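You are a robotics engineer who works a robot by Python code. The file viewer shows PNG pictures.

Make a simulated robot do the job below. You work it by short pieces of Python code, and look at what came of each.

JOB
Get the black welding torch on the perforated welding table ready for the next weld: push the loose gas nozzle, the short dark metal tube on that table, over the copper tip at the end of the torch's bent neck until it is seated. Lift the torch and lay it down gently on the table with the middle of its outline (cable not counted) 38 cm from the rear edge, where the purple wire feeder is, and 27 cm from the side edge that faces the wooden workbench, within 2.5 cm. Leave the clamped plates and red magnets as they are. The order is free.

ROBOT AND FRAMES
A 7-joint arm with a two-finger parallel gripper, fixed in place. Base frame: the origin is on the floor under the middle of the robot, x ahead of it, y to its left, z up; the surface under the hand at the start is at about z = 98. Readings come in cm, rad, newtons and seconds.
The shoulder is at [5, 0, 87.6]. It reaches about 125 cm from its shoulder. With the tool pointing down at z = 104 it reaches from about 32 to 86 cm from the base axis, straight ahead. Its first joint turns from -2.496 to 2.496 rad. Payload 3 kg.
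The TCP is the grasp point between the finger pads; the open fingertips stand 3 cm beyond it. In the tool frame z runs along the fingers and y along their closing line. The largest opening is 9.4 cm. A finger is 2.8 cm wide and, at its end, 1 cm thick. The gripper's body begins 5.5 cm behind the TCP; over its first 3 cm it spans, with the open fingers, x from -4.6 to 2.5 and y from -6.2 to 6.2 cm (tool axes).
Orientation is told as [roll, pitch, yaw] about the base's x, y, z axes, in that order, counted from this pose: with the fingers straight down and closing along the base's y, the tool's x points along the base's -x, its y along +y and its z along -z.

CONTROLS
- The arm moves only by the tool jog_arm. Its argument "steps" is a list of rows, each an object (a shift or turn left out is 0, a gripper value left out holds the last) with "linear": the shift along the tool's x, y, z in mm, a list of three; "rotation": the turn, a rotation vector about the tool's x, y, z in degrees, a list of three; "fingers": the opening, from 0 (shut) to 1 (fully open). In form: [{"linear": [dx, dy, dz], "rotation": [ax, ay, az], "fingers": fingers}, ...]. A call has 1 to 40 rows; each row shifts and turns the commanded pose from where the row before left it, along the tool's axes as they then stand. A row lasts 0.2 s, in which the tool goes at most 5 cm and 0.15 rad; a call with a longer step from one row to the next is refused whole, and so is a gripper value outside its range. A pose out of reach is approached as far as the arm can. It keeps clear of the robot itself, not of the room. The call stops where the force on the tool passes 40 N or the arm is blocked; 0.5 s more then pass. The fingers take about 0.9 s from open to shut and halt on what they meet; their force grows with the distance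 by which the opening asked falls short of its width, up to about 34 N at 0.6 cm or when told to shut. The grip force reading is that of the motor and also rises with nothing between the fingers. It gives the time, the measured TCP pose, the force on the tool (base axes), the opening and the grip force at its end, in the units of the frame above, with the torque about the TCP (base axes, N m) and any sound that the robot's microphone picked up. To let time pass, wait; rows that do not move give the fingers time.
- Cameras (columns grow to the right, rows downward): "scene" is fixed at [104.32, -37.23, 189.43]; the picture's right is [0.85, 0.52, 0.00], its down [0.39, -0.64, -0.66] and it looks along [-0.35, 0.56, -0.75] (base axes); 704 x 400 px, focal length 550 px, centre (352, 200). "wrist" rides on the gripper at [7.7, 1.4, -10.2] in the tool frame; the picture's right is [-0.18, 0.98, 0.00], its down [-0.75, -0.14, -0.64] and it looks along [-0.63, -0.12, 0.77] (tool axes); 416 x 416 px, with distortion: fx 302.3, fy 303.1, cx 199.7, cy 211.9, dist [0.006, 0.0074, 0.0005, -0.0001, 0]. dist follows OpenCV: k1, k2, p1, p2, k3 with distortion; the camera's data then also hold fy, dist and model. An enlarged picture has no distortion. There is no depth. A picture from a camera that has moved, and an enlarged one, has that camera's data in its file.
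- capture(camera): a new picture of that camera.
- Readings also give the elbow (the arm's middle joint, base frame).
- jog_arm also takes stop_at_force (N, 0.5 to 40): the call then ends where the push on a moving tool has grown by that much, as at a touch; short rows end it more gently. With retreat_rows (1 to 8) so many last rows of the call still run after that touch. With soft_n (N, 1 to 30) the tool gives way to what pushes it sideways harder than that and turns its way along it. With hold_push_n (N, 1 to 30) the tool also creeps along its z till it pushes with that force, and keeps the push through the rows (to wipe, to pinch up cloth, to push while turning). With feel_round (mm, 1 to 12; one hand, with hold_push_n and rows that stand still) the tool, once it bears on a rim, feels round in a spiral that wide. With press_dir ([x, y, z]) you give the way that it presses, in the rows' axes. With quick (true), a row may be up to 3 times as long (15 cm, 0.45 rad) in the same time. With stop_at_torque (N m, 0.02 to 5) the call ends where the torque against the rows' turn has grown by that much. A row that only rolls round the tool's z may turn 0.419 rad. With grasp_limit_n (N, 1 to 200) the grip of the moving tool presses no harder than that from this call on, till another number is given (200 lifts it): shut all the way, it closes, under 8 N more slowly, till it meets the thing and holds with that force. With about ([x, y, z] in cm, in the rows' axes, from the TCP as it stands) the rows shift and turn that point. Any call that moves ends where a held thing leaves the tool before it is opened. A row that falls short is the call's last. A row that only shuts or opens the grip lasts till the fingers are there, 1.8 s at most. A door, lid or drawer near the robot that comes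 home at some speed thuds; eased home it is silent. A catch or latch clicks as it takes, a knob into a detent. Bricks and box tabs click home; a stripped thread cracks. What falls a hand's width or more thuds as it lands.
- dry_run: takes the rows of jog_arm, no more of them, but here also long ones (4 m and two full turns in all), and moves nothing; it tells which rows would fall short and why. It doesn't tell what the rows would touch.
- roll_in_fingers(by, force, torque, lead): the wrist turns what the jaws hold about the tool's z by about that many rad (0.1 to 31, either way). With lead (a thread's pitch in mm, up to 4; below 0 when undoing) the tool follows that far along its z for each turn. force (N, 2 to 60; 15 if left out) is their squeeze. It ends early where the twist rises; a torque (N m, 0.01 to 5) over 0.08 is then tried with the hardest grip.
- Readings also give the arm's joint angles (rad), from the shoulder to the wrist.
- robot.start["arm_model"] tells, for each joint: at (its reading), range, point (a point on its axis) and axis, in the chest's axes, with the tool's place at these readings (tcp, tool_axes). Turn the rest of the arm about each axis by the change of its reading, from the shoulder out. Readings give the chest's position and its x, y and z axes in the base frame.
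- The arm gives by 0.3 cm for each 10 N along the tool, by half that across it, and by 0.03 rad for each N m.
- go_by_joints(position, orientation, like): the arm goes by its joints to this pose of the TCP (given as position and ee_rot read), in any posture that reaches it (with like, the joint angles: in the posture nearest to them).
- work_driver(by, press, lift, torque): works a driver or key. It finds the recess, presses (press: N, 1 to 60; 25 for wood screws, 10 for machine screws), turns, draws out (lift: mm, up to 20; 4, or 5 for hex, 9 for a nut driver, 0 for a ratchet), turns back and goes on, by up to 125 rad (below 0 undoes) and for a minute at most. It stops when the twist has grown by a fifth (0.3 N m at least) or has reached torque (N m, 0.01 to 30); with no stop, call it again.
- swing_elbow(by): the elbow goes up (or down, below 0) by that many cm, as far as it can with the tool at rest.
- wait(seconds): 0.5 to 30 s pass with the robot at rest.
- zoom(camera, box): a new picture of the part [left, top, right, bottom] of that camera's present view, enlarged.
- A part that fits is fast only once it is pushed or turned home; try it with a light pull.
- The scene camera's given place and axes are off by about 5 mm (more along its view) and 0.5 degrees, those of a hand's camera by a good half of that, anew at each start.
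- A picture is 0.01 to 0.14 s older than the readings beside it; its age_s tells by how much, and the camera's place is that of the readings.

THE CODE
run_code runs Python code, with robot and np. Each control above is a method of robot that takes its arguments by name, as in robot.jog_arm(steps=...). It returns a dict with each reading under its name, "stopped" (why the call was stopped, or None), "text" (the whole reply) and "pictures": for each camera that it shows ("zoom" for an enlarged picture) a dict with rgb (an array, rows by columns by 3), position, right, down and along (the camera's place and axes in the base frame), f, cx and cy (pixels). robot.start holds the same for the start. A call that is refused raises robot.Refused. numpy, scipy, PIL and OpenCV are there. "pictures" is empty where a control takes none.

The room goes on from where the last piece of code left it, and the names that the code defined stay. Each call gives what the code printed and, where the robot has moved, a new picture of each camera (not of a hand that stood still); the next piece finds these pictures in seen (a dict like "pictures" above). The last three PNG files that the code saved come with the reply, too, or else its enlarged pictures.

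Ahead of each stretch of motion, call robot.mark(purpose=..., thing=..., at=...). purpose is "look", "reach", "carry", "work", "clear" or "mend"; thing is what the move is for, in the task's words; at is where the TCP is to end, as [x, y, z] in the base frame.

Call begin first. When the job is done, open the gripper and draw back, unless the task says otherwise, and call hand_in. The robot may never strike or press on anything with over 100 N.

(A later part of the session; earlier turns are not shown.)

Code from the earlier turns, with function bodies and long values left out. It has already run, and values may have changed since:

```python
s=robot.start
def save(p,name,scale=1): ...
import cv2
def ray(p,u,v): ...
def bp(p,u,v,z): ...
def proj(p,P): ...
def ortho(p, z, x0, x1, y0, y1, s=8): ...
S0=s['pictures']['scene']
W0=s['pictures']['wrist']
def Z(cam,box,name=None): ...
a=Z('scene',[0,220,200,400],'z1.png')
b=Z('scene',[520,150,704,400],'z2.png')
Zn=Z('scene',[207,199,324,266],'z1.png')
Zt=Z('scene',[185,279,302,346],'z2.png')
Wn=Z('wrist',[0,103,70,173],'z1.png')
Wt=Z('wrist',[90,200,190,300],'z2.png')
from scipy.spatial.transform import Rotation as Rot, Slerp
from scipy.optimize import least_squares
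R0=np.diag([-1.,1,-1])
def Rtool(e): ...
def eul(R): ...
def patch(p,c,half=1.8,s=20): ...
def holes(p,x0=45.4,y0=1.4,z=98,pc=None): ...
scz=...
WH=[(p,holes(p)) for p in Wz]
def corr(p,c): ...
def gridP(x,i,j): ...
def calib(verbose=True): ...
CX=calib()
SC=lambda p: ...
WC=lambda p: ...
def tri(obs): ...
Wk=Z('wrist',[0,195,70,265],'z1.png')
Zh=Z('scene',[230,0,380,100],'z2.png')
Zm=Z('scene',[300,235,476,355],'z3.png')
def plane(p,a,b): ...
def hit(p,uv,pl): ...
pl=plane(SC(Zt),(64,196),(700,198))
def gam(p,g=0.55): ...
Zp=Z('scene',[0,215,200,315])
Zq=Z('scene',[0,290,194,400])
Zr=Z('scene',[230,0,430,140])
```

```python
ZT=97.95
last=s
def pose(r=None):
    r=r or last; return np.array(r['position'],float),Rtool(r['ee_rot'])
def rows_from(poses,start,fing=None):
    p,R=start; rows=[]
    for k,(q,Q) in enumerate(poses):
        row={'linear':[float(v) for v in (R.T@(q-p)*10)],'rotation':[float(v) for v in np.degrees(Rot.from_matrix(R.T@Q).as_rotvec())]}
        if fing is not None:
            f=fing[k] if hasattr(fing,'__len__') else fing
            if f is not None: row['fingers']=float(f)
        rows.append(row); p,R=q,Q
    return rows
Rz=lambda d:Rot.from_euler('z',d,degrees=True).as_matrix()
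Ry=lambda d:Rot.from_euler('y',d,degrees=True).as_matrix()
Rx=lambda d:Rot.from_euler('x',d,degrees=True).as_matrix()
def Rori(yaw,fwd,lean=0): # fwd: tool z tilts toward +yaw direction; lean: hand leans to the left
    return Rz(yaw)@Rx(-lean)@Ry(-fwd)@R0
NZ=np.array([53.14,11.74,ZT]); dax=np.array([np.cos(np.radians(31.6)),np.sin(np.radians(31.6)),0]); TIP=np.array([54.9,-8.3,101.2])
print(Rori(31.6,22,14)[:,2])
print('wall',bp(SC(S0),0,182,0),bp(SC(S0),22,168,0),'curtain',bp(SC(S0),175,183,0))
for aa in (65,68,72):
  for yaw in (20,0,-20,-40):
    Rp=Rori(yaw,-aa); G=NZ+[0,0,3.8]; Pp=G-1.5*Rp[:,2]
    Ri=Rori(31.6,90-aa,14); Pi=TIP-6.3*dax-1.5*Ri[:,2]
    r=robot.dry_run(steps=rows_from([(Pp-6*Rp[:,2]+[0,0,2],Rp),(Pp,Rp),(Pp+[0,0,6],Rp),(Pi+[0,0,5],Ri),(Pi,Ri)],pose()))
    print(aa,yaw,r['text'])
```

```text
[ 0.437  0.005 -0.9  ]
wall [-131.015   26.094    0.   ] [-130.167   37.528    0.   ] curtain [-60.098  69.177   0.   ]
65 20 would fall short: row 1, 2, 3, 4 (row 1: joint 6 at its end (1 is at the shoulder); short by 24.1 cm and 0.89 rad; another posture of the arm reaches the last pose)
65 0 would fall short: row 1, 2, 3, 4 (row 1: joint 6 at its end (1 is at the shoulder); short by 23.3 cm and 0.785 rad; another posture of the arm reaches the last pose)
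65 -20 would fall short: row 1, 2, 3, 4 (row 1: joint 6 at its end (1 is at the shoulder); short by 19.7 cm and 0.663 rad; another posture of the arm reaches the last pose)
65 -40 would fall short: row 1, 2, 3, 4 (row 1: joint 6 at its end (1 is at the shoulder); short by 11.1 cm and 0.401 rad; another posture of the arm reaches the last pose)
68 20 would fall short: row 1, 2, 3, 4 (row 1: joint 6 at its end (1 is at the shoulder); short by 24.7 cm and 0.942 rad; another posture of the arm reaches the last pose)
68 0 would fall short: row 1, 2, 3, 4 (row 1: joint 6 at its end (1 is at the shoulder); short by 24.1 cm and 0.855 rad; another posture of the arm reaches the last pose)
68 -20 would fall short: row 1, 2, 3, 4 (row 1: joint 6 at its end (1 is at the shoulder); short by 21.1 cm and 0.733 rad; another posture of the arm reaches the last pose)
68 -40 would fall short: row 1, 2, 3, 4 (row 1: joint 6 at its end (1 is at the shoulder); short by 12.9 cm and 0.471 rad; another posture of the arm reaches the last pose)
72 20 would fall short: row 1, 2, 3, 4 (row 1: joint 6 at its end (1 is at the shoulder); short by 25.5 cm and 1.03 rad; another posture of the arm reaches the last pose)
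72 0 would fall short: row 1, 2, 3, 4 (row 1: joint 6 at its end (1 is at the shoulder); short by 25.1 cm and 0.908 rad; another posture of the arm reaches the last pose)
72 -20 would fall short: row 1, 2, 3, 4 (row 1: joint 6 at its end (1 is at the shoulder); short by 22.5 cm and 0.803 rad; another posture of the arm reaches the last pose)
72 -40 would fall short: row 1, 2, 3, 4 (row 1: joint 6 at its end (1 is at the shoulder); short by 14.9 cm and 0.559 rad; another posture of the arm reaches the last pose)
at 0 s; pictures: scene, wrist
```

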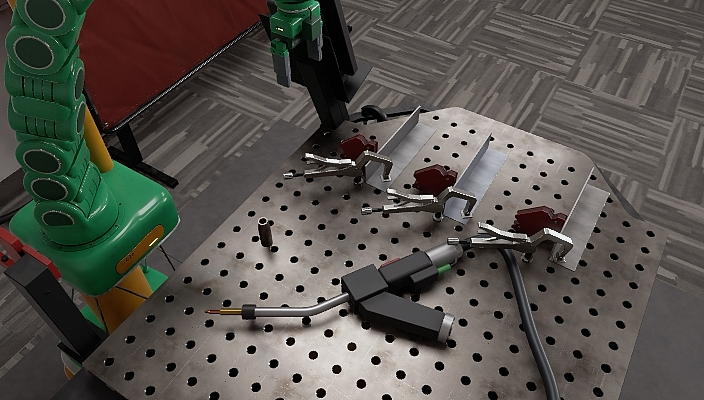

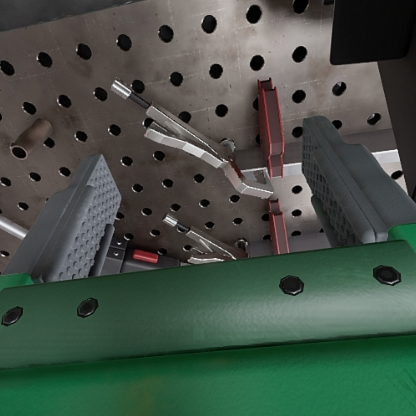

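```python
am=s['arm_model']; q0=np.array(am['at']); rng=np.array(am['range']); CH=np.array(s['chest position'])
def fk(q):
    R=np.eye(3);t=np.zeros(3);pts=[]
    for i in range(7):
        pt=np.array(am['point'][i]); pts.append(R@pt+t+CH)
        Ri=Rot.from_rotvec(np.array(am['axis'][i])*(q[i]-q0[i])).as_matrix()
        t=t+R@(pt-Ri@pt); R=R@Ri
    return R@np.array(am['tcp'])+t+CH,R@np.array(am['tool_axes']).T,np.array(pts)
def ik(P,R,qi):
    def f(q):
        p,Q,_=fk(q); return np.r_[p-P,30*Rot.from_matrix(Q@R.T).as_rotvec(),0.3*q[2],0.02*(q-qi)]
    so=least_squares(f,np.clip(qi,rng[:,0]+1e-4,rng[:,1]-1e-4),bounds=(rng[:,0],rng[:,1])); return so.x,np.linalg.norm(so.fun[:6])
def follow(poses,st,qi,n=8):
    out=[];p,R=st
    for P,Q in poses:
        sl=Slerp([0,1],Rot.from_matrix([R,Q])); e=0
        for t in np.linspace(0,1,n+1)[1:]:
            qi,ee=ik(p+(P-p)*t,sl(t).as_matrix(),qi); e=max(e,ee)
        out.append((qi,e)); p,R=P,Q
    return out
for aa in (55,65):
  for yaw in (-50,-60,-70,-80,-90,-110,-130,-150,-170,170,150,130):
    Rp=Rori(yaw,-aa); G=NZ+[0,0,3.8]; Pp=G-1.5*Rp[:,2]
    Ri=Rori(31.6,90-aa,14); Pi=TIP-6.3*dax-1.5*Ri[:,2]
    ps=[(Pp-5*Rp[:,2]+[0,0,2],Rp),(Pp,Rp),(Pp+[0,0,6],Rp),(Pi+[0,0,5],Ri),(Pi,Ri)]
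    r=robot.dry_run(steps=rows_from(ps,pose()))
    o=follow(ps,pose(),q0)
    print(aa,yaw,r['text'][:130],'\n    ',o[1][0],round(o[1][1],2),o[4][0],round(o[4][1],2),fk(o[1][0])[2][5])
```

```text
55 -50 would fall short: row 5 (row 5: joint 4 at its end (1 is at the shoulder); short by 2.5 cm and 0.0 rad; no clear posture reaches t 
     [ 0.149  0.27  -0.     0.332  0.588  0.594  0.609] 0.0 [ 0.215  0.196 -0.     0.572 -0.668 -0.141 -0.139] 0.0 [ 64.196  -1.439 113.795]
55 -60 would fall short: row 5 (row 5: joint 4 at its end (1 is at the shoulder); short by 2.6 cm and 0.0 rad; no clear posture reaches t 
     [0.199 0.262 0.    0.363 0.663 0.548 0.632] 0.0 [ 0.215  0.196 -0.     0.572 -0.668 -0.141 -0.139] 0.0 [ 61.739  -3.159 113.795]
55 -70 would fall short: row 5 (row 5: joint 4 at its end (1 is at the shoulder); short by 2.5 cm and 0.0 rad; no clear posture reaches t 
     [0.247 0.255 0.    0.397 0.747 0.498 0.63 ] 0.0 [ 0.215  0.196 -0.     0.572 -0.668 -0.141 -0.139] 0.0 [ 59.022  -4.425 113.795]
55 -80 would fall short: row 5 (row 5: joint 4 at its end (1 is at the shoulder); short by 2.9 cm and 0.0 rad; no clear posture reaches t 
     [0.294 0.249 0.    0.435 0.85  0.446 0.593] 0.0 [ 0.215  0.196 -0.     0.572 -0.668 -0.141 -0.139] 0.0 [ 56.125  -5.201 113.795]
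55 -90 would fall short: row 5 (row 5: joint 4 at its end (1 is at the shoulder); short by 2.5 cm and 0.0 rad; no clear posture reaches t 
     [0.339 0.245 0.    0.479 0.987 0.394 0.5  ] 0.0 [ 0.215  0.196 -0.     0.572 -0.668 -0.141 -0.139] 0.0 [ 53.138  -5.462 113.795]
55 -110 would fall short: row 5 (row 5: joint 4 at its end (1 is at the shoulder); short by 2.5 cm and 0.0 rad; no clear posture reaches t 
     [ 0.413  0.248 -0.     0.61   1.537  0.319 -0.052] 0.0 [ 0.215  0.196 -0.     0.572 -0.668 -0.141 -0.139] 0.0 [ 47.255  -4.424 113.795]
55 -130 would fall short: row 1, 2, 3, 5 (row 1: joint 4 at its end (1 is at the shoulder); short by 2.0 cm and 0.14 rad; no clear posture 
     [ 0.466  0.093 -0.628  0.646  2.237  0.638  0.694] 1.35 [ 0.215  0.196 -0.     0.572 -0.668 -0.141 -0.139] 0.0 [ 43.47   -1.859 114.332]
55 -150 would fall short: row 1, 2, 3, 4, 5 (row 1: joint 4 at its end (1 is at the shoulder); short by 6.9 cm and 0.559 rad; no clear pos 
     [-0.245  0.223  0.126  0.564 -0.362 -0.233  3.002] 0.0 [ 0.442  0.228  0.628  0.584  1.139 -0.092  3.002] 7.44 [ 38.242   3.14  113.795]
55 -170 would fall short: row 1, 2, 3, 4, 5 (row 1: joint 4 at its end (1 is at the shoulder); short by 9.2 cm and 0.873 rad; no clear pos 
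     [-0.25   0.235  0.069  0.572  0.067 -0.272  3.002] 0.0 [ 0.442  0.228  0.628  0.584  1.139 -0.092  3.002] 7.44 [ 36.199   8.754 113.795]
55 170 would fall short: row 1, 2, 3, 4, 5 (row 1: the arm would meet the robot's body; short by 4.0 cm and 0.401 rad; no clear posture r 
     [-0.861  0.081  0.628  0.646 -2.312  0.581 -0.927] 4.61 [ 0.018  0.039  0.628  0.646 -2.085  0.281  0.674] 0.84 [ 39.688  17.616 116.089]
55 150 would fall short: row 5 (row 5: joint 4 at its end (1 is at the shoulder); short by 2.5 cm and 0.0 rad; no clear posture reaches t 
     [-0.96   0.165  0.366  0.646 -1.968  0.519 -0.217] 0.01 [ 0.018  0.039  0.628  0.646 -2.085  0.281  0.674] 0.84 [ 38.248  20.347 113.797]
55 130 would fall short: row 5 (row 5: joint 4 at its end (1 is at the shoulder); short by 2.5 cm and 0.0 rad; no clear posture reaches t 
     [-0.852  0.246 -0.     0.553 -1.291  0.334 -0.225] 0.0 [ 0.018  0.039  0.628  0.646 -2.085  0.281  0.674] 0.84 [ 42.084  24.919 113.795]
65 -50 every row is in reach 
     [ 0.182  0.295 -0.     0.322  0.661  0.638  0.593] 0.25 [ 0.13   0.176  0.013  0.556 -0.705 -0.042 -0.034] 0.0 [ 65.372  -2.841 110.625]
65 -60 every row is in reach 
     [ 0.235  0.286 -0.     0.357  0.735  0.589  0.594] 0.0 [ 0.13   0.176  0.013  0.556 -0.705 -0.042 -0.034] 0.0 [ 62.655  -4.744 110.625]
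65 -70 every row is in reach 
     [0.287 0.279 0.    0.394 0.818 0.538 0.566] 0.0 [ 0.13   0.176  0.013  0.556 -0.705 -0.042 -0.034] 0.0 [ 59.648  -6.145 110.625]
65 -80 every row is in reach 
     [0.337 0.273 0.    0.436 0.92  0.486 0.5  ] 0.0 [ 0.13   0.176  0.013  0.556 -0.705 -0.042 -0.034] 0.0 [ 56.443  -7.004 110.625]
65 -90 every row is in reach 
     [0.385 0.27  0.    0.484 1.055 0.436 0.378] 0.0 [ 0.13   0.176  0.013  0.556 -0.705 -0.042 -0.034] 0.0 [ 53.138  -7.292 110.625]
65 -110 every row is in reach 
     [ 0.458  0.277 -0.     0.613  1.528  0.375 -0.155] 0.0 [ 0.13   0.176  0.013  0.556 -0.705 -0.042 -0.034] 0.0 [ 46.629  -6.144 110.625]
65 -130 would fall short: row 1, 2, 3, 4 (row 1: joint 4 at its end (1 is at the shoulder); short by 5.0 cm and 0.332 rad; another posture 
     [ 0.536  0.145 -0.549  0.646  2.207  0.659  0.461] 3.28 [ 0.13   0.176  0.013  0.556 -0.705 -0.042 -0.034] 0.0 [ 44.099  -4.342 111.378]
65 -150 would fall short: row 1, 2, 3, 4 (row 1: joint 4 at its end (1 is at the shoulder); short by 9.8 cm and 0.785 rad; another posture 
     [-0.223  0.268  0.097  0.583 -0.379 -0.362  3.002] 0.0 [ 0.341  0.207  0.628  0.57   1.242 -0.158  3.002] 8.11 [ 36.657   2.225 110.625]
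65 -170 would fall short: row 1, 2, 3, 4 (row 1: joint 4 at its end (1 is at the shoulder); short by 12.1 cm and 1.117 rad; another postur 
     [-0.277  0.28   0.096  0.589  0.018 -0.398  3.002] 0.0 [ 0.341  0.207  0.628  0.57   1.242 -0.158  3.002] 8.11 [ 34.396   8.436 110.625]
65 170 would fall short: row 1, 2, 3, 4 (row 1: joint 4 at its end (1 is at the shoulder); short by 4.9 cm and 0.471 rad; another posture 
     [-0.922  0.114  0.628  0.646 -2.42   0.636 -0.824] 7.78 [-0.085  0.062  0.505  0.646 -2.02   0.274  0.874] 0.0 [ 39.504  20.632 113.484]
65 150 would fall short: row 1, 2, 3 (row 1: joint 4 at its end (1 is at the shoulder); short by 0.6 cm and 0.052 rad; another posture of 
     [-1.004  0.155  0.528  0.646 -2.151  0.661 -0.349] 0.55 [-0.085  0.062  0.505  0.646 -2.02   0.274  0.874] 0.0 [ 37.035  21.743 110.726]
65 130 every row is in reach 
     [-0.897  0.273 -0.     0.56  -1.335  0.384 -0.088] 0.0 [-0.085  0.062  0.505  0.646 -2.02   0.274  0.874] 0.0 [ 40.908  26.321 110.625]
at 0 s; pictures: scene, wrist
```

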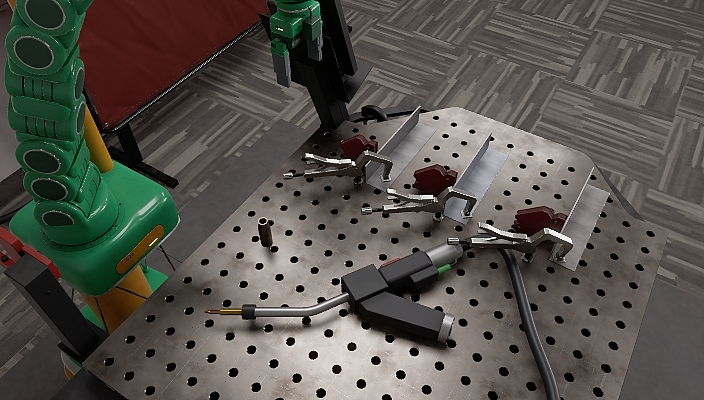

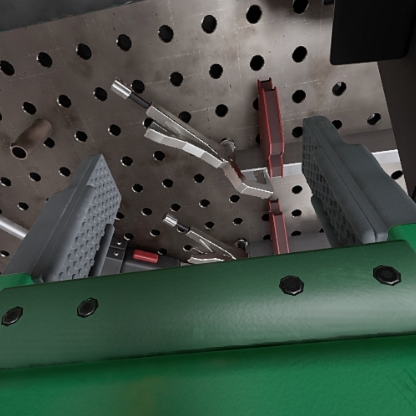

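```python
def draw_box(im,p,P,R,lo,hi,col,sc=1):
    c=np.array([[x,y,z] for x in(lo[0],hi[0]) for y in(lo[1],hi[1]) for z in(lo[2],hi[2])])
    uv,_=proj(p,P+c@R.T); uv=uv*sc
    for i in range(8):
        for b_ in(1,2,4):
            if not i&b_: cv2.line(im,tuple(int(v) for v in uv[i]),tuple(int(v) for v in uv[i|b_]),col,1)
im=cv2.resize(gam(Zh),None,fx=2,fy=2,interpolation=cv2.INTER_CUBIC)
P,R=pose()
draw_box(im,SC(Zh),P,R,(-1.4,-5.7,-3),(1.4,-4.7,3),(255,0,0),2)
draw_box(im,SC(Zh),P,R,(-1.4,4.7,-3),(1.4,5.7,3),(255,0,0),2)
draw_box(im,SC(Zh),P,R,(-4.6,-1.8,-11.5),(-2.5,1.8,-7),(255,255,0),2)
save(im,'z1.png')
def smooth(t): return t*t*(3-2*t)
def path(st,ctrl,Rend,n=None,vmax=4.0,wmax=0.13,rt=(0,1),Rmid=None):
    p,R=st; C=np.array([p]+list(ctrl),float)
    def B(t):
        c=C.copy()
        while len(c)>1: c=c[:-1]*(1-t)+c[1:]*t
        return c[0]
    def sl(A,Bm,t): return A@Rot.from_rotvec(t*Rot.from_matrix(A.T@Bm).as_rotvec()).as_matrix()
    def O(t):
        if Rmid is None: return sl(R,Rend,t)
        return sl(sl(R,Rmid,t),sl(Rmid,Rend,t),t)
    for m in range(n or 2,41):
        ts=np.linspace(0,1,m+1)
        ps=[(B(smooth(t)),O(smooth(np.clip((t-rt[0])/(rt[1]-rt[0]),0,1)))) for t in ts]
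        dv=max(np.linalg.norm(a[0]-b[0]) for a,b in zip(ps,ps[1:])); dw=max(Rot.from_matrix(a[1].T@b[1]).magnitude() for a,b in zip(ps,ps[1:]))
        if dv<=vmax and dw<=wmax: break
    return ps[1:]
AA=67; Rp=Rori(-72,-AA); G=NZ+[0,0,3.8]; Pp=G-1.5*Rp[:,2]
pre=Pp-4*Rp[:,2]+[0,0,3]
ps=path(pose(),[[54,10,126],pre+[1,-2,6],pre],Rp,rt=(0,0.95))
fing=list(np.linspace(1,0.64,8))+[0.64]*(len(ps)-8)
rows=rows_from(ps,pose(),fing); print(len(rows),pre,Pp)
print(robot.dry_run(steps=rows)['text'])
Ri=Rori(31.6,90-AA,12)
for al,dz in((-6.3,0),(-7,0),(-7.5,1.5),(-7,5),(-9,0)):
    Pi=TIP+al*dax-1.5*Ri[:,2]+[0,0,dz]
    print(al,dz,Pi,robot.dry_run(steps=rows_from([(pre,Rp),(Pp,Rp),(Pp+[0,0,6],Rp),(Pi+[3,6,6],Ri),(Pi,Ri)],pose()))['text'])
```

```text
21 [ 54.704   6.925 106.899] [ 53.567  10.427 102.336]
every row is in reach
-6.3 0 [ 48.885 -11.664 102.551] every row is in reach
-7 0 [ 48.288 -12.03  102.551] every row is in reach
-7.5 1.5 [ 47.862 -12.292 104.051] every row is in reach
-7 5 [ 48.288 -12.03  107.551] every row is in reach
-9 0 [ 46.585 -13.078 102.551] every row is in reach
at 0 s; pictures: scene, wrist, z1.png
```

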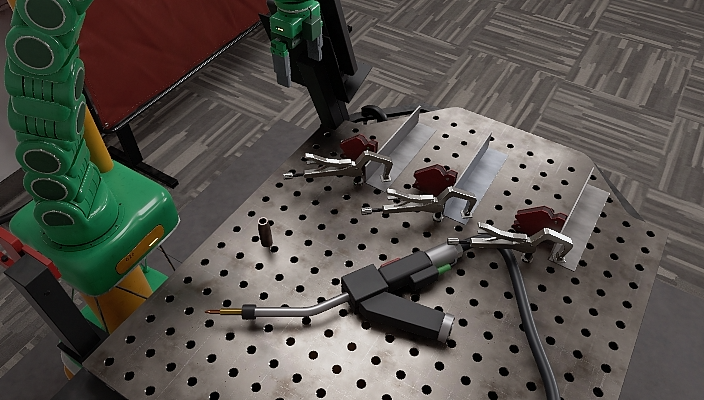

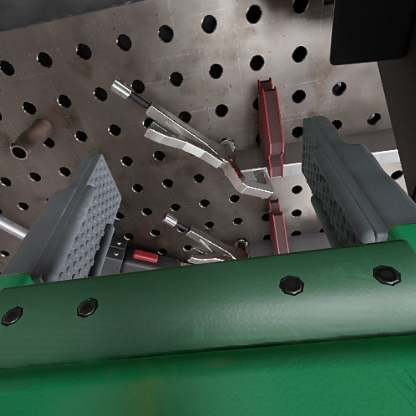

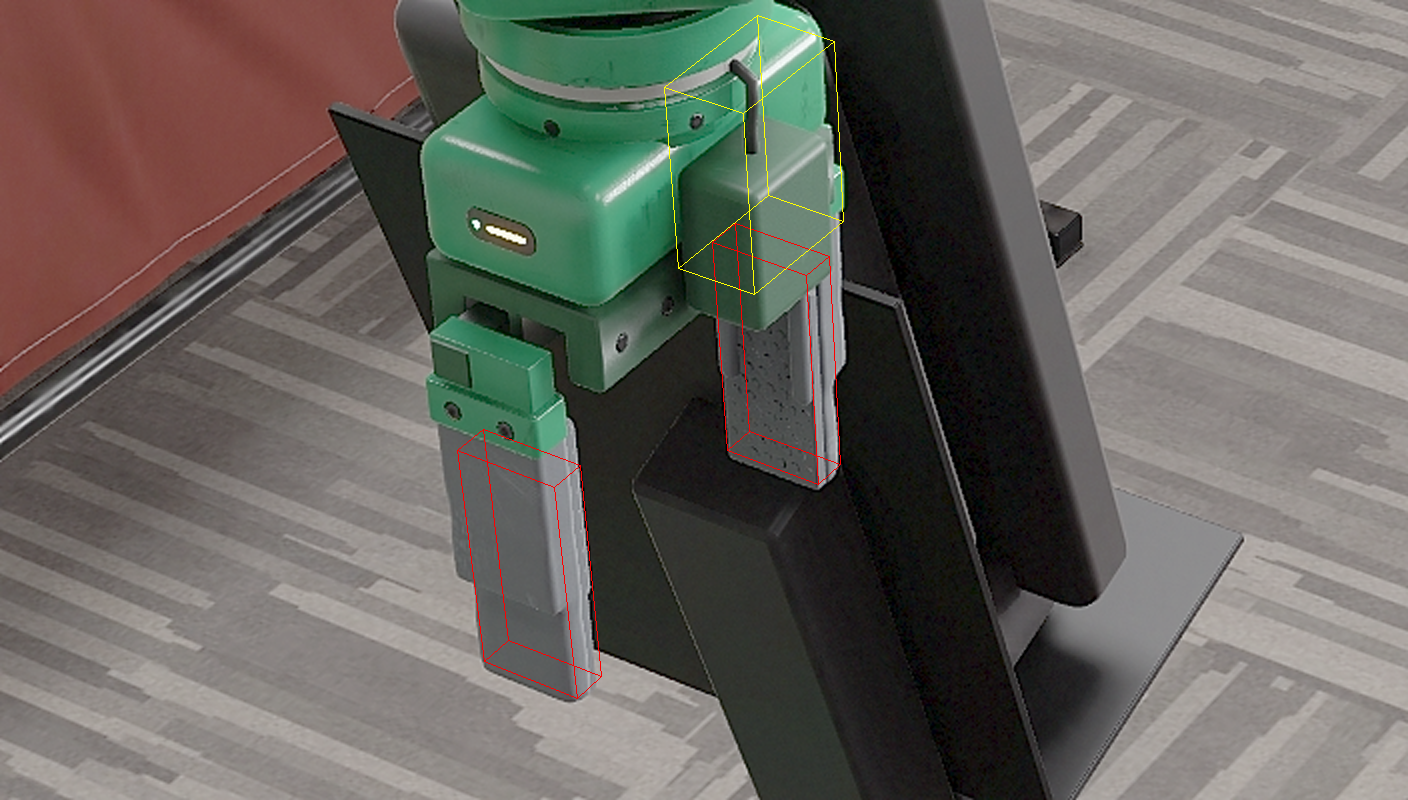

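```python
def show(r):
    print({k:r[k] for k in ('stopped','time','position','ee_rot','contact_force','wrist_torque','opening','gripper_force','joint angles','elbow') if k in r})
    ex=[l for l in r['text'].split('\n') if l.split(':')[0] not in ('time','position','ee_rot','contact_force','wrist_torque','opening','gripper_force','joint angles','elbow','chest position','chest axes')]
    if ex: print(ex)
cmd=pose()
def go(ps,fing=None,start=None,**kw):
    global last,cmd
    r=robot.jog_arm(steps=rows_from(ps,start or cmd,fing),**kw); last=r
    cmd=ps[-1] if not r['stopped'] else pose(r)
    show(r); print('err',pose(r)[0]-ps[-1][0],np.degrees(Rot.from_matrix(pose(r)[1]@ps[-1][1].T).as_rotvec()))
    return r
robot.mark(purpose='reach',thing='gas nozzle',at=[float(v) for v in Pp])
r=go(ps,fing)
W1=robot.capture(camera='wrist')['pictures']['wrist']; save(W1,'w1.png',2)
Z1=Z('scene',[190,170,400,330],'z1.png')
```

```text
{'stopped': None, 'time': 5.2, 'position': [54.74, 6.78, 106.75], 'ee_rot': [0.003, 1.173, -1.258], 'contact_force': [0.8, -0.6, 0.2], 'wrist_torque': [-0.02, 0.0, -0.01], 'opening': 6.02, 'gripper_force': 0.0, 'joint angles': [-0.106, 0.166, 0.49, 0.375, 0.147, 0.539, 1.045], 'elbow': [39.54, -21.35, 130.26]}
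["joints allow a turn about the tool's z of: [2.269, -4.189]"]
err [ 0.036 -0.145 -0.149] [ 0.218  0.001 -0.236]
at 5 s; pictures: scene, wrist, w1.png, z1.png
```

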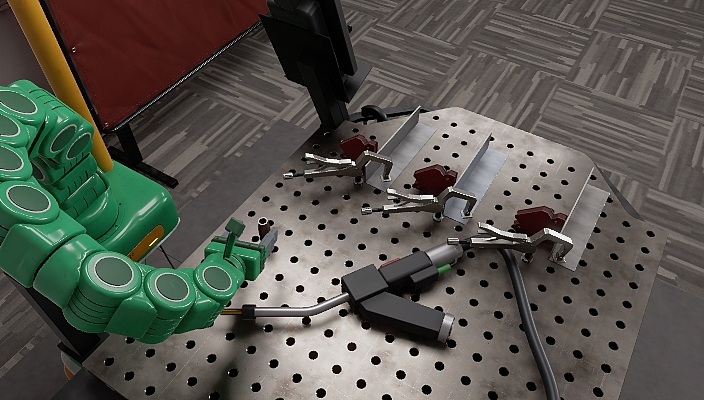

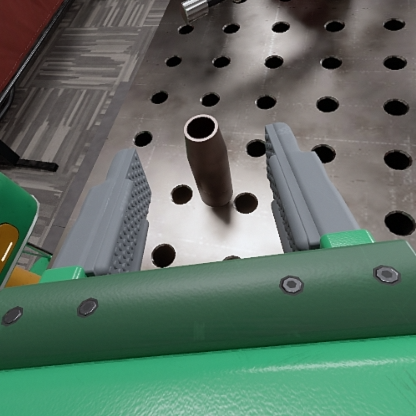

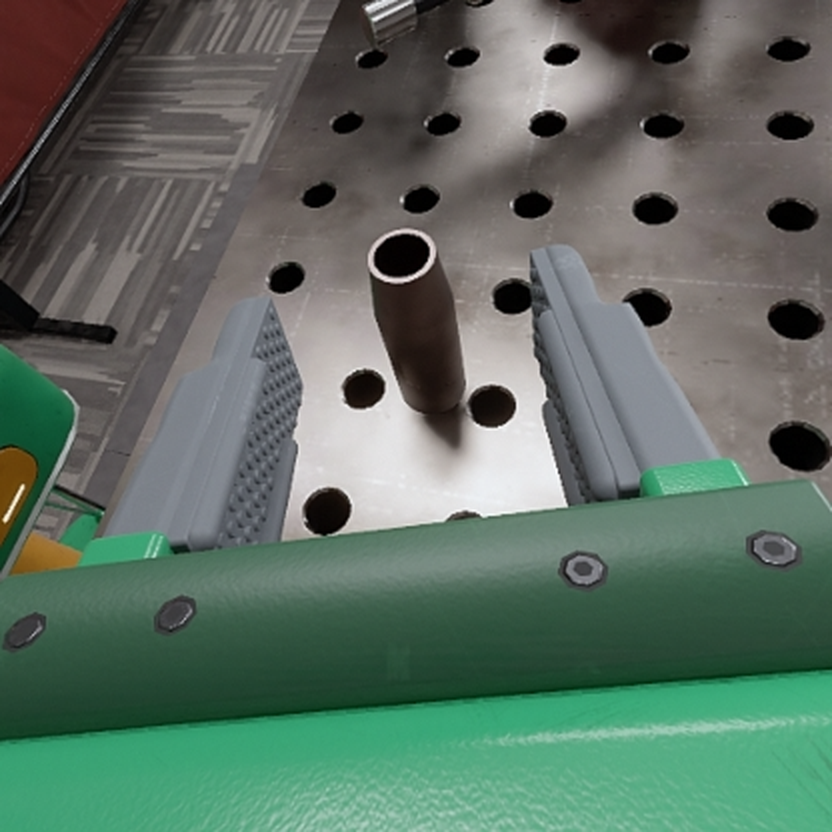

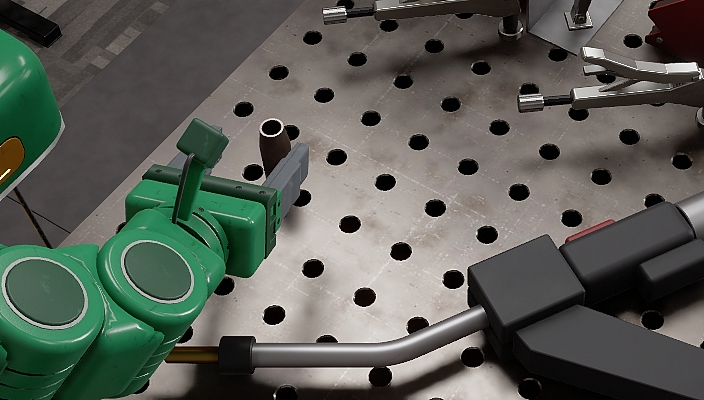

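```python
W1z=Z('wrist',[130,100,270,240])
WH.append((W1,holes(W1,CX[0],CX[1],CX[2],pc=WC(W1)))); WH.append((W1z,holes(W1z,CX[0],CX[1],CX[2],pc=WC(W1z))))
print([len(h) for p,h in WH])
r=robot.swing_elbow(by=12); last=r; show(r)
W2=robot.capture(camera='wrist')['pictures']['wrist']
W2z=Z('wrist',[130,100,270,240],'z1.png')
WH.append((W2,holes(W2,CX[0],CX[1],CX[2],pc=WC(W2))))
CX=calib()
print('nozzle top',tri([(SC(Zn),336,131.5),(WC(Wn),113,294),(WC(W1),201.3,128)]))
```

```text
[14, 11, 15, 9, 1]
{'stopped': None, 'time': 7.2, 'position': [54.72, 6.78, 106.76], 'ee_rot': [0.005, 1.171, -1.257], 'contact_force': [-1.2, 0.6, -0.1], 'wrist_torque': [0.02, -0.01, -0.04], 'opening': 6.02, 'gripper_force': 0.1, 'joint angles': [0.284, 0.194, 0.07, 0.417, 0.747, 0.574, 0.721], 'elbow': [43.01, -15.13, 135.4]}
['out of reach, approached as far as the arm can: row 1']
grid [45.529  1.357 97.985  0.     4.988] 
scene [ 0.212 -0.291 -0.14  -0.001 -0.003 -0.002] 
wrist [-0.096  0.066  0.079 -0.002 -0.008 -0.002] rms 0.3663741404718793
sd [0.14  0.178 0.198 0.002 0.021 0.288 0.105 0.51  0.    0.002 0.002 0.201 0.1   0.206 0.001 0.001 0.002]
nozzle top (array([ 53.222,  11.791, 105.261]), [0.008, 0.038, 0.034])
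at 7 s; pictures: scene, wrist, z1.png
```

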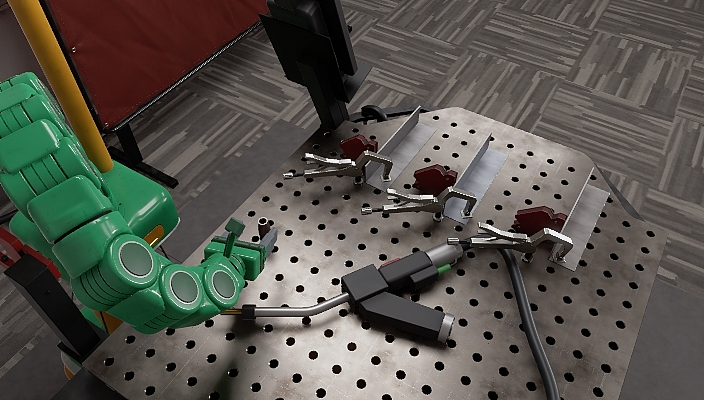

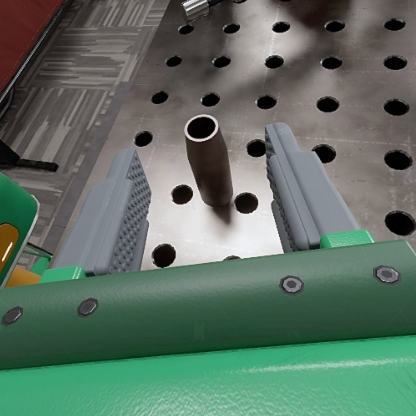

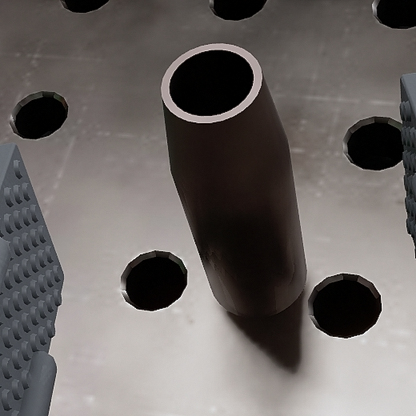

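```python
ZT=97.98; NZ=np.array([53.22,11.79,ZT]); G=NZ+[0,0,4.1]; Pp=G-1.5*Rp[:,2]
cmd=pose()
robot.mark(purpose='reach',thing='gas nozzle',at=[float(v) for v in Pp])
ps=path(cmd,[Pp-1.0*Rp[:,2]+[0,0,1.2],Pp],Rp,vmax=1.3)
r=go(ps,stop_at_force=8)
W3z=Z('wrist',[100,60,320,280],'z1.png')
Z3=Z('scene',[150,200,330,340],'z2.png')
```

```text
{'stopped': None, 'time': 9.9, 'position': [53.63, 10.47, 102.66], 'ee_rot': [-0.012, 1.172, -1.265], 'contact_force': [0.4, 0.0, -0.6], 'wrist_torque': [0.0, 0.0, 0.04], 'opening': 6.02, 'gripper_force': 0.0, 'joint angles': [0.222, 0.201, 0.079, 0.445, 0.757, 0.531, 0.66], 'elbow': [44.27, -13.13, 133.39]}
["joints allow a turn about the tool's z of: [2.443, -4.014]"]
err [-0.017 -0.007 -0.006] [0.062 0.301 0.154]
at 10 s; pictures: scene, wrist, z1.png, z2.png
```

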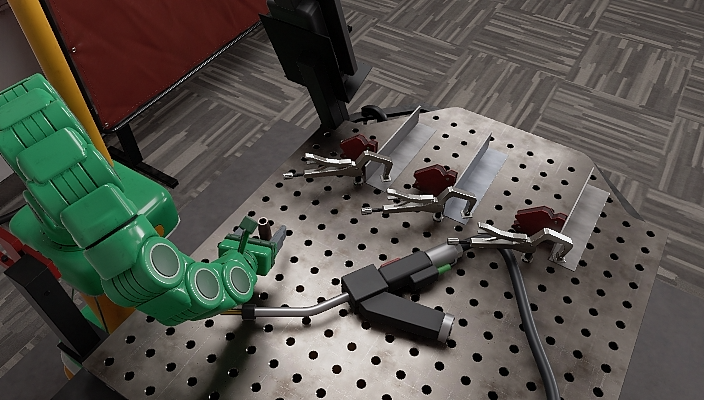

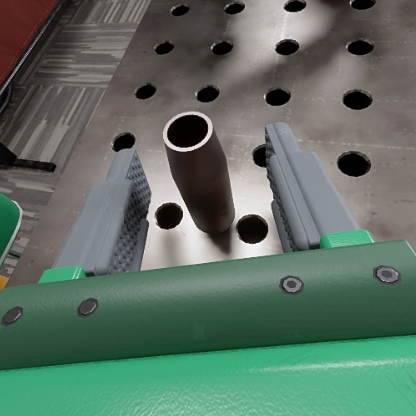

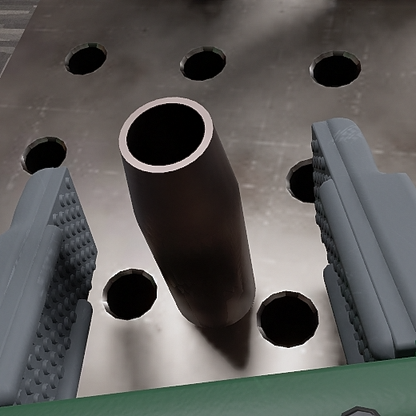

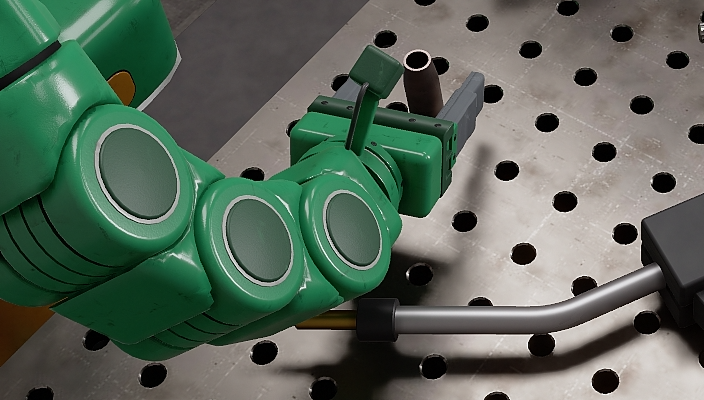

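```python
W3=seen['wrist']
WH.append((W3,holes(W3,CX[0],CX[1],CX[2],pc=WC(W3))))
P,R=pose()
top=bp(WC(W3z),166,134.5,105.26); print('top',top,'in tool',R.T@(top-P))
r=go([cmd],[0.0])
W4z=Z('wrist',[100,60,320,280],'z1.png')
Pg,Rg=pose()
ax_t=Rg.T@np.array([0,0,-1.]); mouth_t=Rg.T@(NZ-Pg); print(ax_t,mouth_t)
```

```text
top [ 53.075  11.935 105.26 ] in tool [ 3.003 -0.083  0.433]
{'stopped': None, 'time': 10.6, 'position': [53.66, 10.47, 102.66], 'ee_rot': [-0.011, 1.17, -1.262], 'contact_force': [-0.6, -0.3, 0.4], 'wrist_torque': [0.0, 0.01, 0.04], 'opening': 2.32, 'gripper_force': 34.0, 'joint angles': [0.222, 0.201, 0.079, 0.443, 0.757, 0.531, 0.66], 'elbow': [44.27, -13.13, 133.39]}
['mean force: [0.23, 0.08, 0.32]', "joints allow a turn about the tool's z of: [2.443, -4.014]"]
err [ 0.013 -0.007 -0.006] [-0.041  0.245  0.273]
[-0.921  0.004  0.39 ] [-3.766  0.016  3.107]
at 11 s; pictures: scene, wrist, z1.png
```

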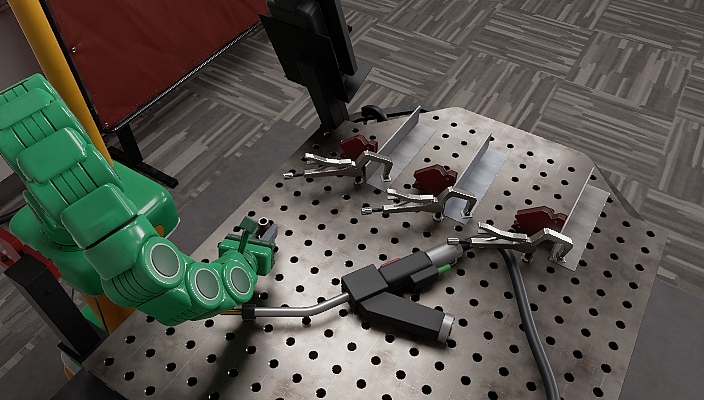

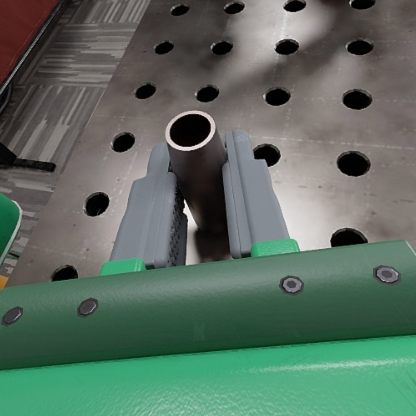

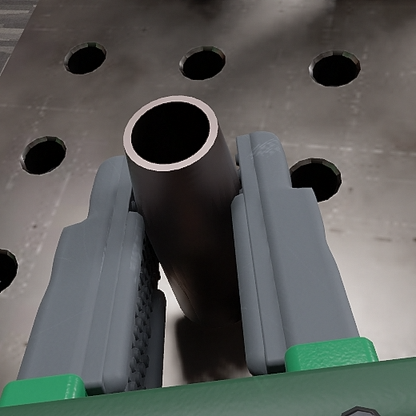

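```python
def dls(poses,qi,st=None,sub=3):
    q=np.array(qi,float); out=[]
    p0,Q0,_=fk(q); off=p0-(st or cmd)[0]
    for P,R in poses:
        for _ in range(sub+3):
            p,Q,_=fk(q); e=np.r_[(P+off-p)/100,Rot.from_matrix(R@Q.T).as_rotvec()]
            J=np.zeros((6,7))
            for i in range(7):
                qq=q.copy();qq[i]+=1e-5;p2,Q2,_=fk(qq); J[:,i]=np.r_[(p2-p)/100,Rot.from_matrix(Q2@Q.T).as_rotvec()]/1e-5
            q=np.clip(q+0.7*J.T@np.linalg.solve(J@J.T+1e-4*np.eye(6),e),rng[:,0],rng[:,1])
        out.append(q.copy())
    return out
st0=pose(s); ps0=path(st0,[[54,10,126],pre+[1,-2,6],pre],Rp,rt=(0,0.95))
print(dls(ps0,q0,st0)[-1]); print('fk check',fk(np.array(last['joint angles']))[0],fk(np.array(last['joint angles']))[2][3])
Ri=Rori(31.6,23,12)
TIP=bp(SC(Zt),123,196,101.25); print(TIP)
Pi=TIP-2.4*dax-Ri@mouth_t
hov=Pi+[0,1.5,4.5]
ps=path(cmd,[cmd[0]+[0,0,12],[54,-2,116],hov],Ri,rt=(0.1,1),wmax=0.14)
print(len(ps),hov)
for (P,R),q in list(zip(ps,dls(ps,last['joint angles'])))[::2]:
    pts=fk(q)[2]; print(P,(P+R@mouth_t)[2].round(1),q,pts[3],pts[5])
print(robot.dry_run(steps=rows_from(ps,cmd))['text'])
```

```text
[-0.18   0.218  0.5    0.313  0.172  0.582  0.973]
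fk check [ 48.665  12.533 112.969] [ 40.824 -12.33  143.297]
[ 55.016  -8.242 101.25 ]
29 [ 48.842 -10.219 107.111]
[ 53.647  10.476 102.791] 98.1 [0.223 0.2   0.08  0.443 0.758 0.531 0.662] [ 40.738 -12.383 143.365] [ 54.21   -4.539 120.713]
[ 53.647  10.444 103.714] 99.0 [0.226 0.194 0.077 0.442 0.763 0.537 0.678] [ 40.188 -12.193 144.027] [ 54.212  -4.571 121.636]
[ 53.65   10.252 105.308] 100.6 [0.228 0.181 0.066 0.434 0.759 0.551 0.691] [ 39.127 -11.387 145.408] [ 54.457  -4.489 123.647]
[ 53.651   9.724 107.259] 102.5 [0.227 0.163 0.047 0.418 0.735 0.573 0.68 ] [ 37.641  -9.879 147.27 ] [ 54.993  -4.244 126.697]
[ 53.632   8.713 109.241] 104.4 [0.224 0.143 0.026 0.397 0.689 0.598 0.631] [ 35.895  -8.104 149.16 ] [ 55.506  -3.952 130.337]
[ 53.56    7.145 110.963] 106.2 [0.22  0.123 0.006 0.375 0.619 0.619 0.532] [ 33.995  -6.356 150.875] [ 55.613  -3.691 134.092]
[ 53.393   5.053 112.199] 107.7 [ 0.213  0.104 -0.009  0.359  0.525  0.626  0.379] [ 31.927  -4.777 152.418] [ 54.971  -3.532 137.467]
[ 53.087   2.56  112.813] 108.6 [ 0.204  0.083 -0.018  0.355  0.416  0.612  0.184] [ 29.61   -3.493 153.846] [ 53.374  -3.569 140.012]
[ 52.612  -0.141 112.764] 109.1 [ 0.191  0.062 -0.017  0.365  0.302  0.573 -0.028] [ 27.051  -2.741 155.15 ] [ 50.836  -3.899 141.402]
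[ 51.967  -2.828 112.113] 109.0 [ 0.177  0.043 -0.003  0.387  0.193  0.511 -0.229] [ 24.433  -2.799 156.237] [ 47.6    -4.574 141.532]
[ 51.189  -5.29  111.012] 108.4 [ 0.165  0.027  0.024  0.417  0.092  0.435 -0.404] [ 22.083  -3.776 156.974] [ 44.069  -5.562 140.557]
[ 50.36   -7.356 109.687] 107.6 [ 0.161  0.016  0.058  0.449 -0.001  0.358 -0.543] [ 20.314  -5.454 157.271] [ 40.705  -6.724 138.868]
[ 49.6    -8.909 108.411] 106.7 [ 0.166  0.01   0.091  0.476 -0.083  0.29  -0.645] [ 19.262  -7.31  157.186] [ 37.931  -7.841 137.004]
[ 49.049  -9.881 107.469] 106.0 [ 0.175  0.009  0.115  0.496 -0.141  0.243 -0.707] [ 18.816  -8.743 156.942] [ 36.082  -8.665 135.541]
[ 48.842 -10.219 107.111] 105.8 [ 0.179  0.01   0.123  0.503 -0.164  0.225 -0.729] [ 18.717  -9.29  156.815] [ 35.416  -8.978 134.972]
every row is in reach
at 11 s; pictures: scene, wrist
```

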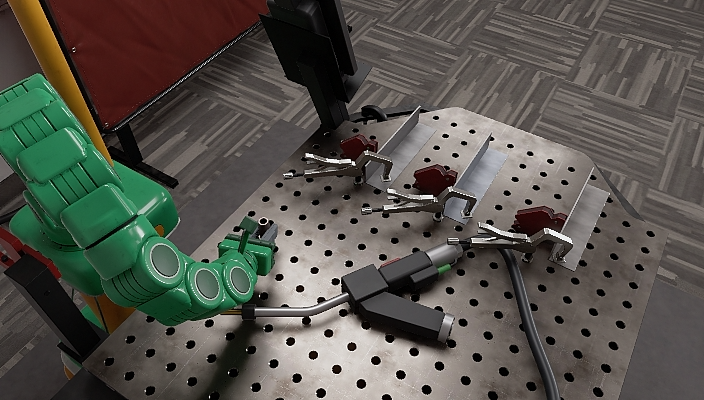

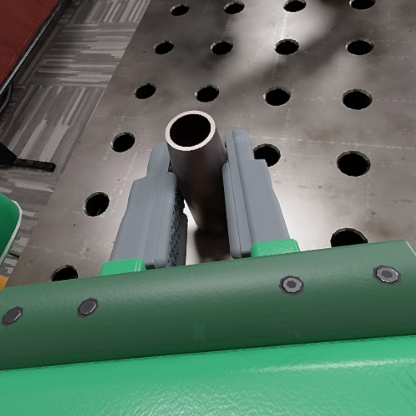

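```python
def build(L):
    PT=np.array(am['point']);AX=np.array(am['axis']); n=np.round(np.linalg.norm(AX,axis=1)).astype(int); U=AX/np.linalg.norm(AX,axis=1)[:,None]
    d=np.array([0,0,1.]); segs=[]; Ls={1:L[0],2:L[1],3:L[2],5:L[3]}
    for i in range(7):
        if n[i]==1: segs.append((i,PT[i],U[i])); continue
        dirs=[Rot.from_rotvec(U[i]*q0[i]*(k+1)).apply(d) for k in range(n[i])]
        pts=[PT[i]]
        for k in range(n[i]-2,-1,-1): pts.insert(0,pts[0]-Ls[i]*dirs[k])
        segs+= [(i,p,U[i]) for p in pts]; d=dirs[-1]
    return segs
def rod(u,a):
    K=np.array([[0,-u[2],u[1]],[u[2],0,-u[0]],[-u[1],u[0],0]]); return np.eye(3)+np.sin(a)*K+(1-np.cos(a))*K@K
def fk(q):
    R=np.eye(3);t=np.zeros(3);pts=[]
    for i,pt,u in SEG:
        pts.append(R@pt+t+CH); Ri=rod(u,q[i]-q0[i]); t=t+R@(pt-Ri@pt); R=R@Ri
    return R@np.array(am['tcp'])+t+CH,R@np.array(am['tool_axes']).T,np.array(pts)
data=[([-0.106,0.166,0.49,0.375,0.147,0.539,1.045],[54.74,6.78,106.75]),([0.284,0.194,0.07,0.417,0.747,0.574,0.721],[54.72,6.78,106.76]),(last['joint angles'],last['position'])]
def ff(L):
    global SEG; SEG=build(L); return np.r_[np.concatenate([fk(np.array(q))[0]-p for q,p in data]),0.3*(L-np.array([8.18,8.18,8.18,7]))]
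so=least_squares(ff,[8.18,8.18,8.18,7]); print(so.x,ff(so.x)); print(fk(np.array(last['joint angles']))[2])
def dpost(pts):
    lo=np.array([22,-27,90]);hi=np.array([42,-19.8,123]); return np.linalg.norm(np.maximum(0,np.maximum(lo-pts,pts-hi)),axis=-1).min()
allp=ps+[(Pi,Ri),(Pi+9*dax,Ri)]
for (P,R),q in list(zip(allp,dls(allp,last['joint angles'])))[::-1][:2]+list(zip(allp,dls(allp,last['joint angles'])))[::3]:
    pts=fk(q)[2]; print(P,q,pts[9],pts[13],round(dpost(pts),1),'cam',round(dpost(P+R@np.array([[7.7,1.4,-10.2],[9,1.6,-12]]).T.T[1]),1))
```

```text
[8.619 8.308 7.927 7.541] [-0.116 -0.022 -0.143 -0.079  0.245 -0.134  0.061  0.082  0.128  0.132  0.038 -0.076  0.162]
[[  5.02    0.08   87.6  ]
 [  4.874   0.116  95.245]
 [  6.553  -0.264 103.69 ]
 [  9.843  -1.007 111.621]
 [ 14.296  -2.022 118.26 ]
 [ 18.734  -3.696 125.081]
 [ 23.531  -6.2   132.082]
 [ 29.926  -8.798 135.98 ]
 [ 37.425 -11.299 136.576]
 [ 44.58  -13.22  133.754]
 [ 50.192 -14.223 127.883]
 [ 55.179 -14.317 121.987]
 [ 58.593 -11.782 115.76 ]
 [ 59.316  -6.49  110.436]
 [ 57.595  -1.247 108.083]]
[ 56.507  -7.004 102.611] [ 0.171  0.041  0.081  0.556 -0.065  0.12  -0.765] [ 28.569  -7.67  144.175] [ 48.131  -7.744 120.291] 12.6 cam 8.9
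[ 48.842 -11.719 102.611] [ 0.358 -0.002  0.132  0.603 -0.155  0.112 -0.869] [ 21.477 -11.799 144.643] [ 40.471 -12.458 120.295] 7.3 cam 3.9
[ 53.647  10.476 102.791] [0.223 0.2   0.08  0.443 0.758 0.531 0.662] [ 44.488 -13.269 133.821] [ 59.266  -6.52  110.533] 11.0 cam 28.2
[ 53.649  10.379 104.446] [0.226 0.192 0.075 0.439 0.76  0.541 0.682] [ 43.778 -12.989 135.038] [ 59.338  -6.542 112.304] 11.5 cam 28.2
[ 53.651   9.724 107.259] [0.225 0.176 0.05  0.418 0.726 0.564 0.653] [ 42.64  -11.419 137.888] [ 60.049  -6.225 116.516] 14.2 cam 28.1
[ 53.605   7.999 110.15 ] [0.224 0.158 0.016 0.386 0.645 0.59  0.536] [ 41.039  -9.078 141.397] [ 60.689  -5.795 122.051] 18.5 cam 27.2
[ 53.393   5.053 112.199] [ 0.224  0.135 -0.016  0.365  0.52   0.593  0.313] [ 38.508  -6.556 144.75 ] [ 60.026  -5.513 127.287] 19.8 cam 25.0
[ 52.871   1.222 112.87 ] [ 0.214  0.1   -0.032  0.377  0.372  0.548  0.013] [ 34.581  -4.442 147.428] [ 57.268  -5.674 130.683] 21.5 cam 21.0
[ 51.967  -2.828 112.113] [ 0.195  0.055 -0.017  0.426  0.226  0.449 -0.289] [ 29.556  -3.83  148.933] [ 52.655  -6.555 131.351] 18.0 cam 15.9
[ 50.774  -6.381 110.361] [ 0.198  0.014  0.028  0.492  0.086  0.326 -0.539] [ 24.618  -5.288 148.99 ] [ 47.393  -8.115 129.59 ] 13.9 cam 11.3
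[ 49.6    -8.909 108.411] [ 0.247 -0.014  0.082  0.549 -0.04   0.221 -0.725] [ 20.98   -7.799 147.965] [ 42.986  -9.822 126.824] 10.7 cam 7.6
[ 48.896 -10.133 107.204] [ 0.301 -0.025  0.118  0.58  -0.117  0.164 -0.826] [ 19.213  -9.572 146.987] [ 40.642 -10.878 124.94 ] 9.1 cam 5.6
[ 56.507  -7.004 102.611] [ 0.171  0.041  0.081  0.556 -0.065  0.12  -0.765] [ 28.569  -7.67  144.175] [ 48.131  -7.744 120.291] 12.6 cam 8.9
at 11 s; pictures: none, as the robot has not moved
```

```python
Ri=Rori(31.6,23,16)
Pi=TIP-2.4*dax-Ri@mouth_t
hov=Pi+[0,1.0,3.0]
ps=path(cmd,[cmd[0]+[0,0,11],[52,-5,115],hov],Ri,rt=(0.08,1),wmax=0.14)
t=robot.dry_run(steps=rows_from(ps+[(Pi,Ri),(Pi+9*dax,Ri)],cmd))['text']; print(len(ps),t)
if t.startswith('every'):
    robot.mark(purpose='carry',thing='gas nozzle',at=[float(v) for v in Pi])
    r=go(ps)
    W5=robot.capture(camera='wrist')['pictures']['wrist']; save(W5,'w1.png',2)
    W5z=Z('wrist',[100,60,320,280],'z1.png')
    Z5=Z('scene',[140,255,296,344],'z2.png')
```

```text
29 every row is in reach
{'stopped': None, 'time': 16.6, 'position': [48.73, -10.53, 105.68], 'ee_rot': [-0.296, -0.382, 0.671], 'contact_force': [0.6, 0.4, -0.5], 'wrist_torque': [-0.01, 0.01, 0.0], 'opening': 2.32, 'gripper_force': 34.4, 'joint angles': [0.311, -0.037, 0.101, 0.611, -0.169, 0.117, -0.803], 'elbow': [19.15, -8.67, 146.1]}
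["joints allow a turn about the tool's z of: [4.887, -2.967]"]
err [-0.062  0.109  0.091] [0.141 0.334 0.3  ]
at 17 s; pictures: scene, wrist, w1.png, z1.png, z2.png
```

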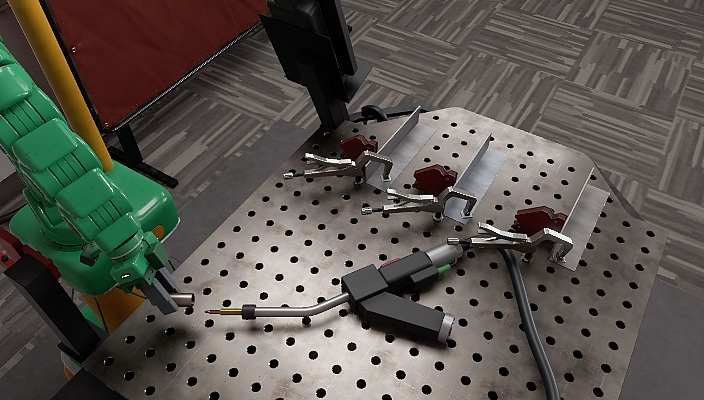

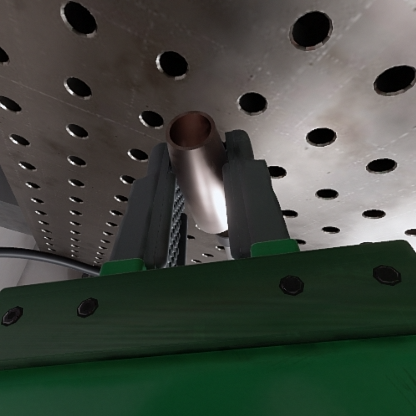

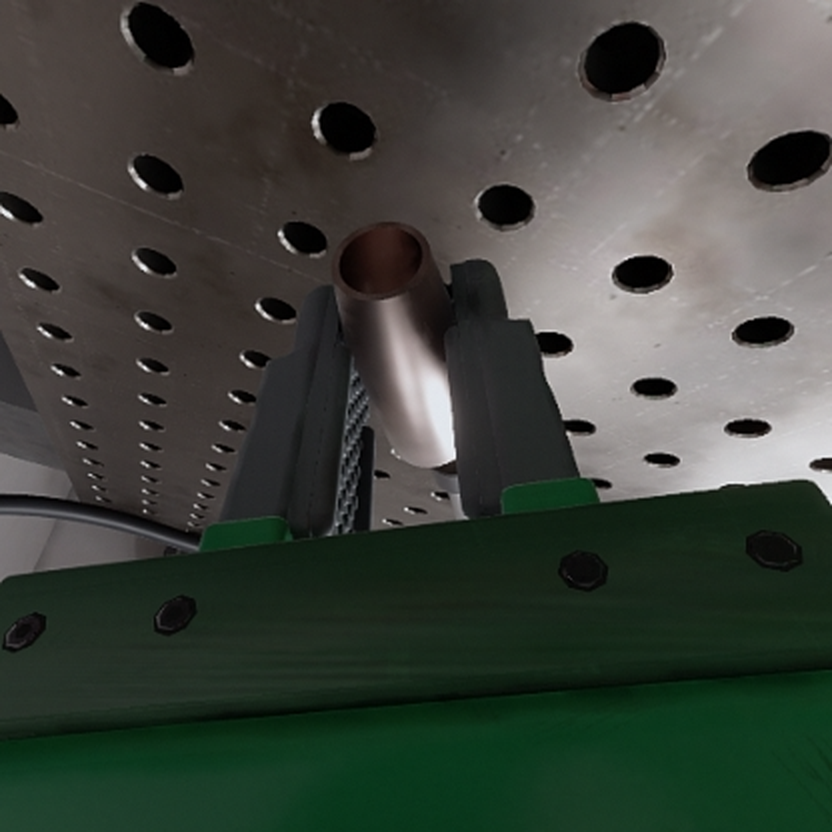

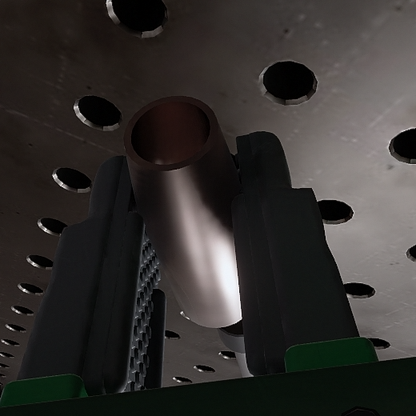

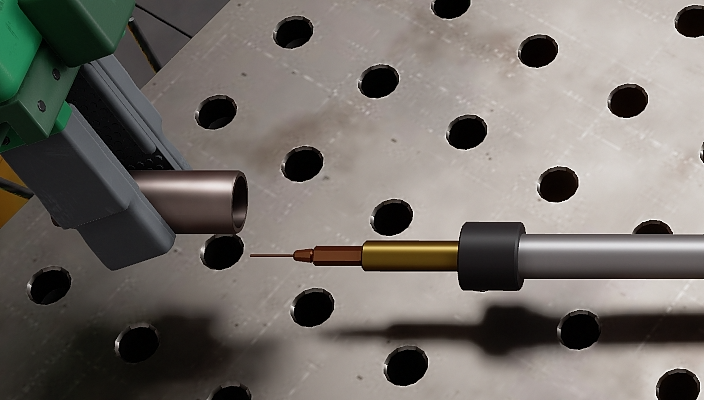

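```python
WH.append((W5,holes(W5,CX[0],CX[1],CX[2],pc=WC(W5)))); print([len(h) for p,h in WH])
CX=calib()
Z5=Z('scene',[160,275,277,342])
P,R=pose()
def circ(im,p,c,ax,rad,col,sc=1):
    ax=np.array(ax)/np.linalg.norm(ax); u=np.cross(ax,[0.1,0.2,1]);u/=np.linalg.norm(u);v=np.cross(ax,u)
    t=np.linspace(0,2*np.pi,40); uv,_=proj(p,c+rad*(np.outer(np.cos(t),u)+np.outer(np.sin(t),v)))
    for a_ in uv: cv2.circle(im,(int(a_[0]*sc),int(a_[1]*sc)),1,col,-1)
im=cv2.resize(gam(Z5,0.7),None,fx=2,fy=2,interpolation=cv2.INTER_CUBIC)
circ(im,SC(Z5),P+R@mouth_t,R@ax_t,1.25,(0,255,0),2)
save(im,'z1.png')
save(gam(Wk,0.6),'z2.png',2)
W5c=Z('wrist',[185,205,255,275]); save(gam(W5c,0.6),'z3.png',2)
```

```text
[14, 11, 15, 9, 1, 10, 10, 8]
grid [45.41   1.253 98.165  0.     4.98 ] 
scene [-0.003 -0.365 -0.106 -0.001 -0.003 -0.002] 
wrist [-0.203  0.124 -0.051 -0.001 -0.009 -0.003] rms 0.6368184117743465
sd [0.103 0.177 0.168 0.001 0.005 0.157 0.069 0.275 0.    0.001 0.001 0.168 0.07  0.208 0.001 0.001 0.001]
at 17 s; pictures: z1.png, z2.png, z3.png
```

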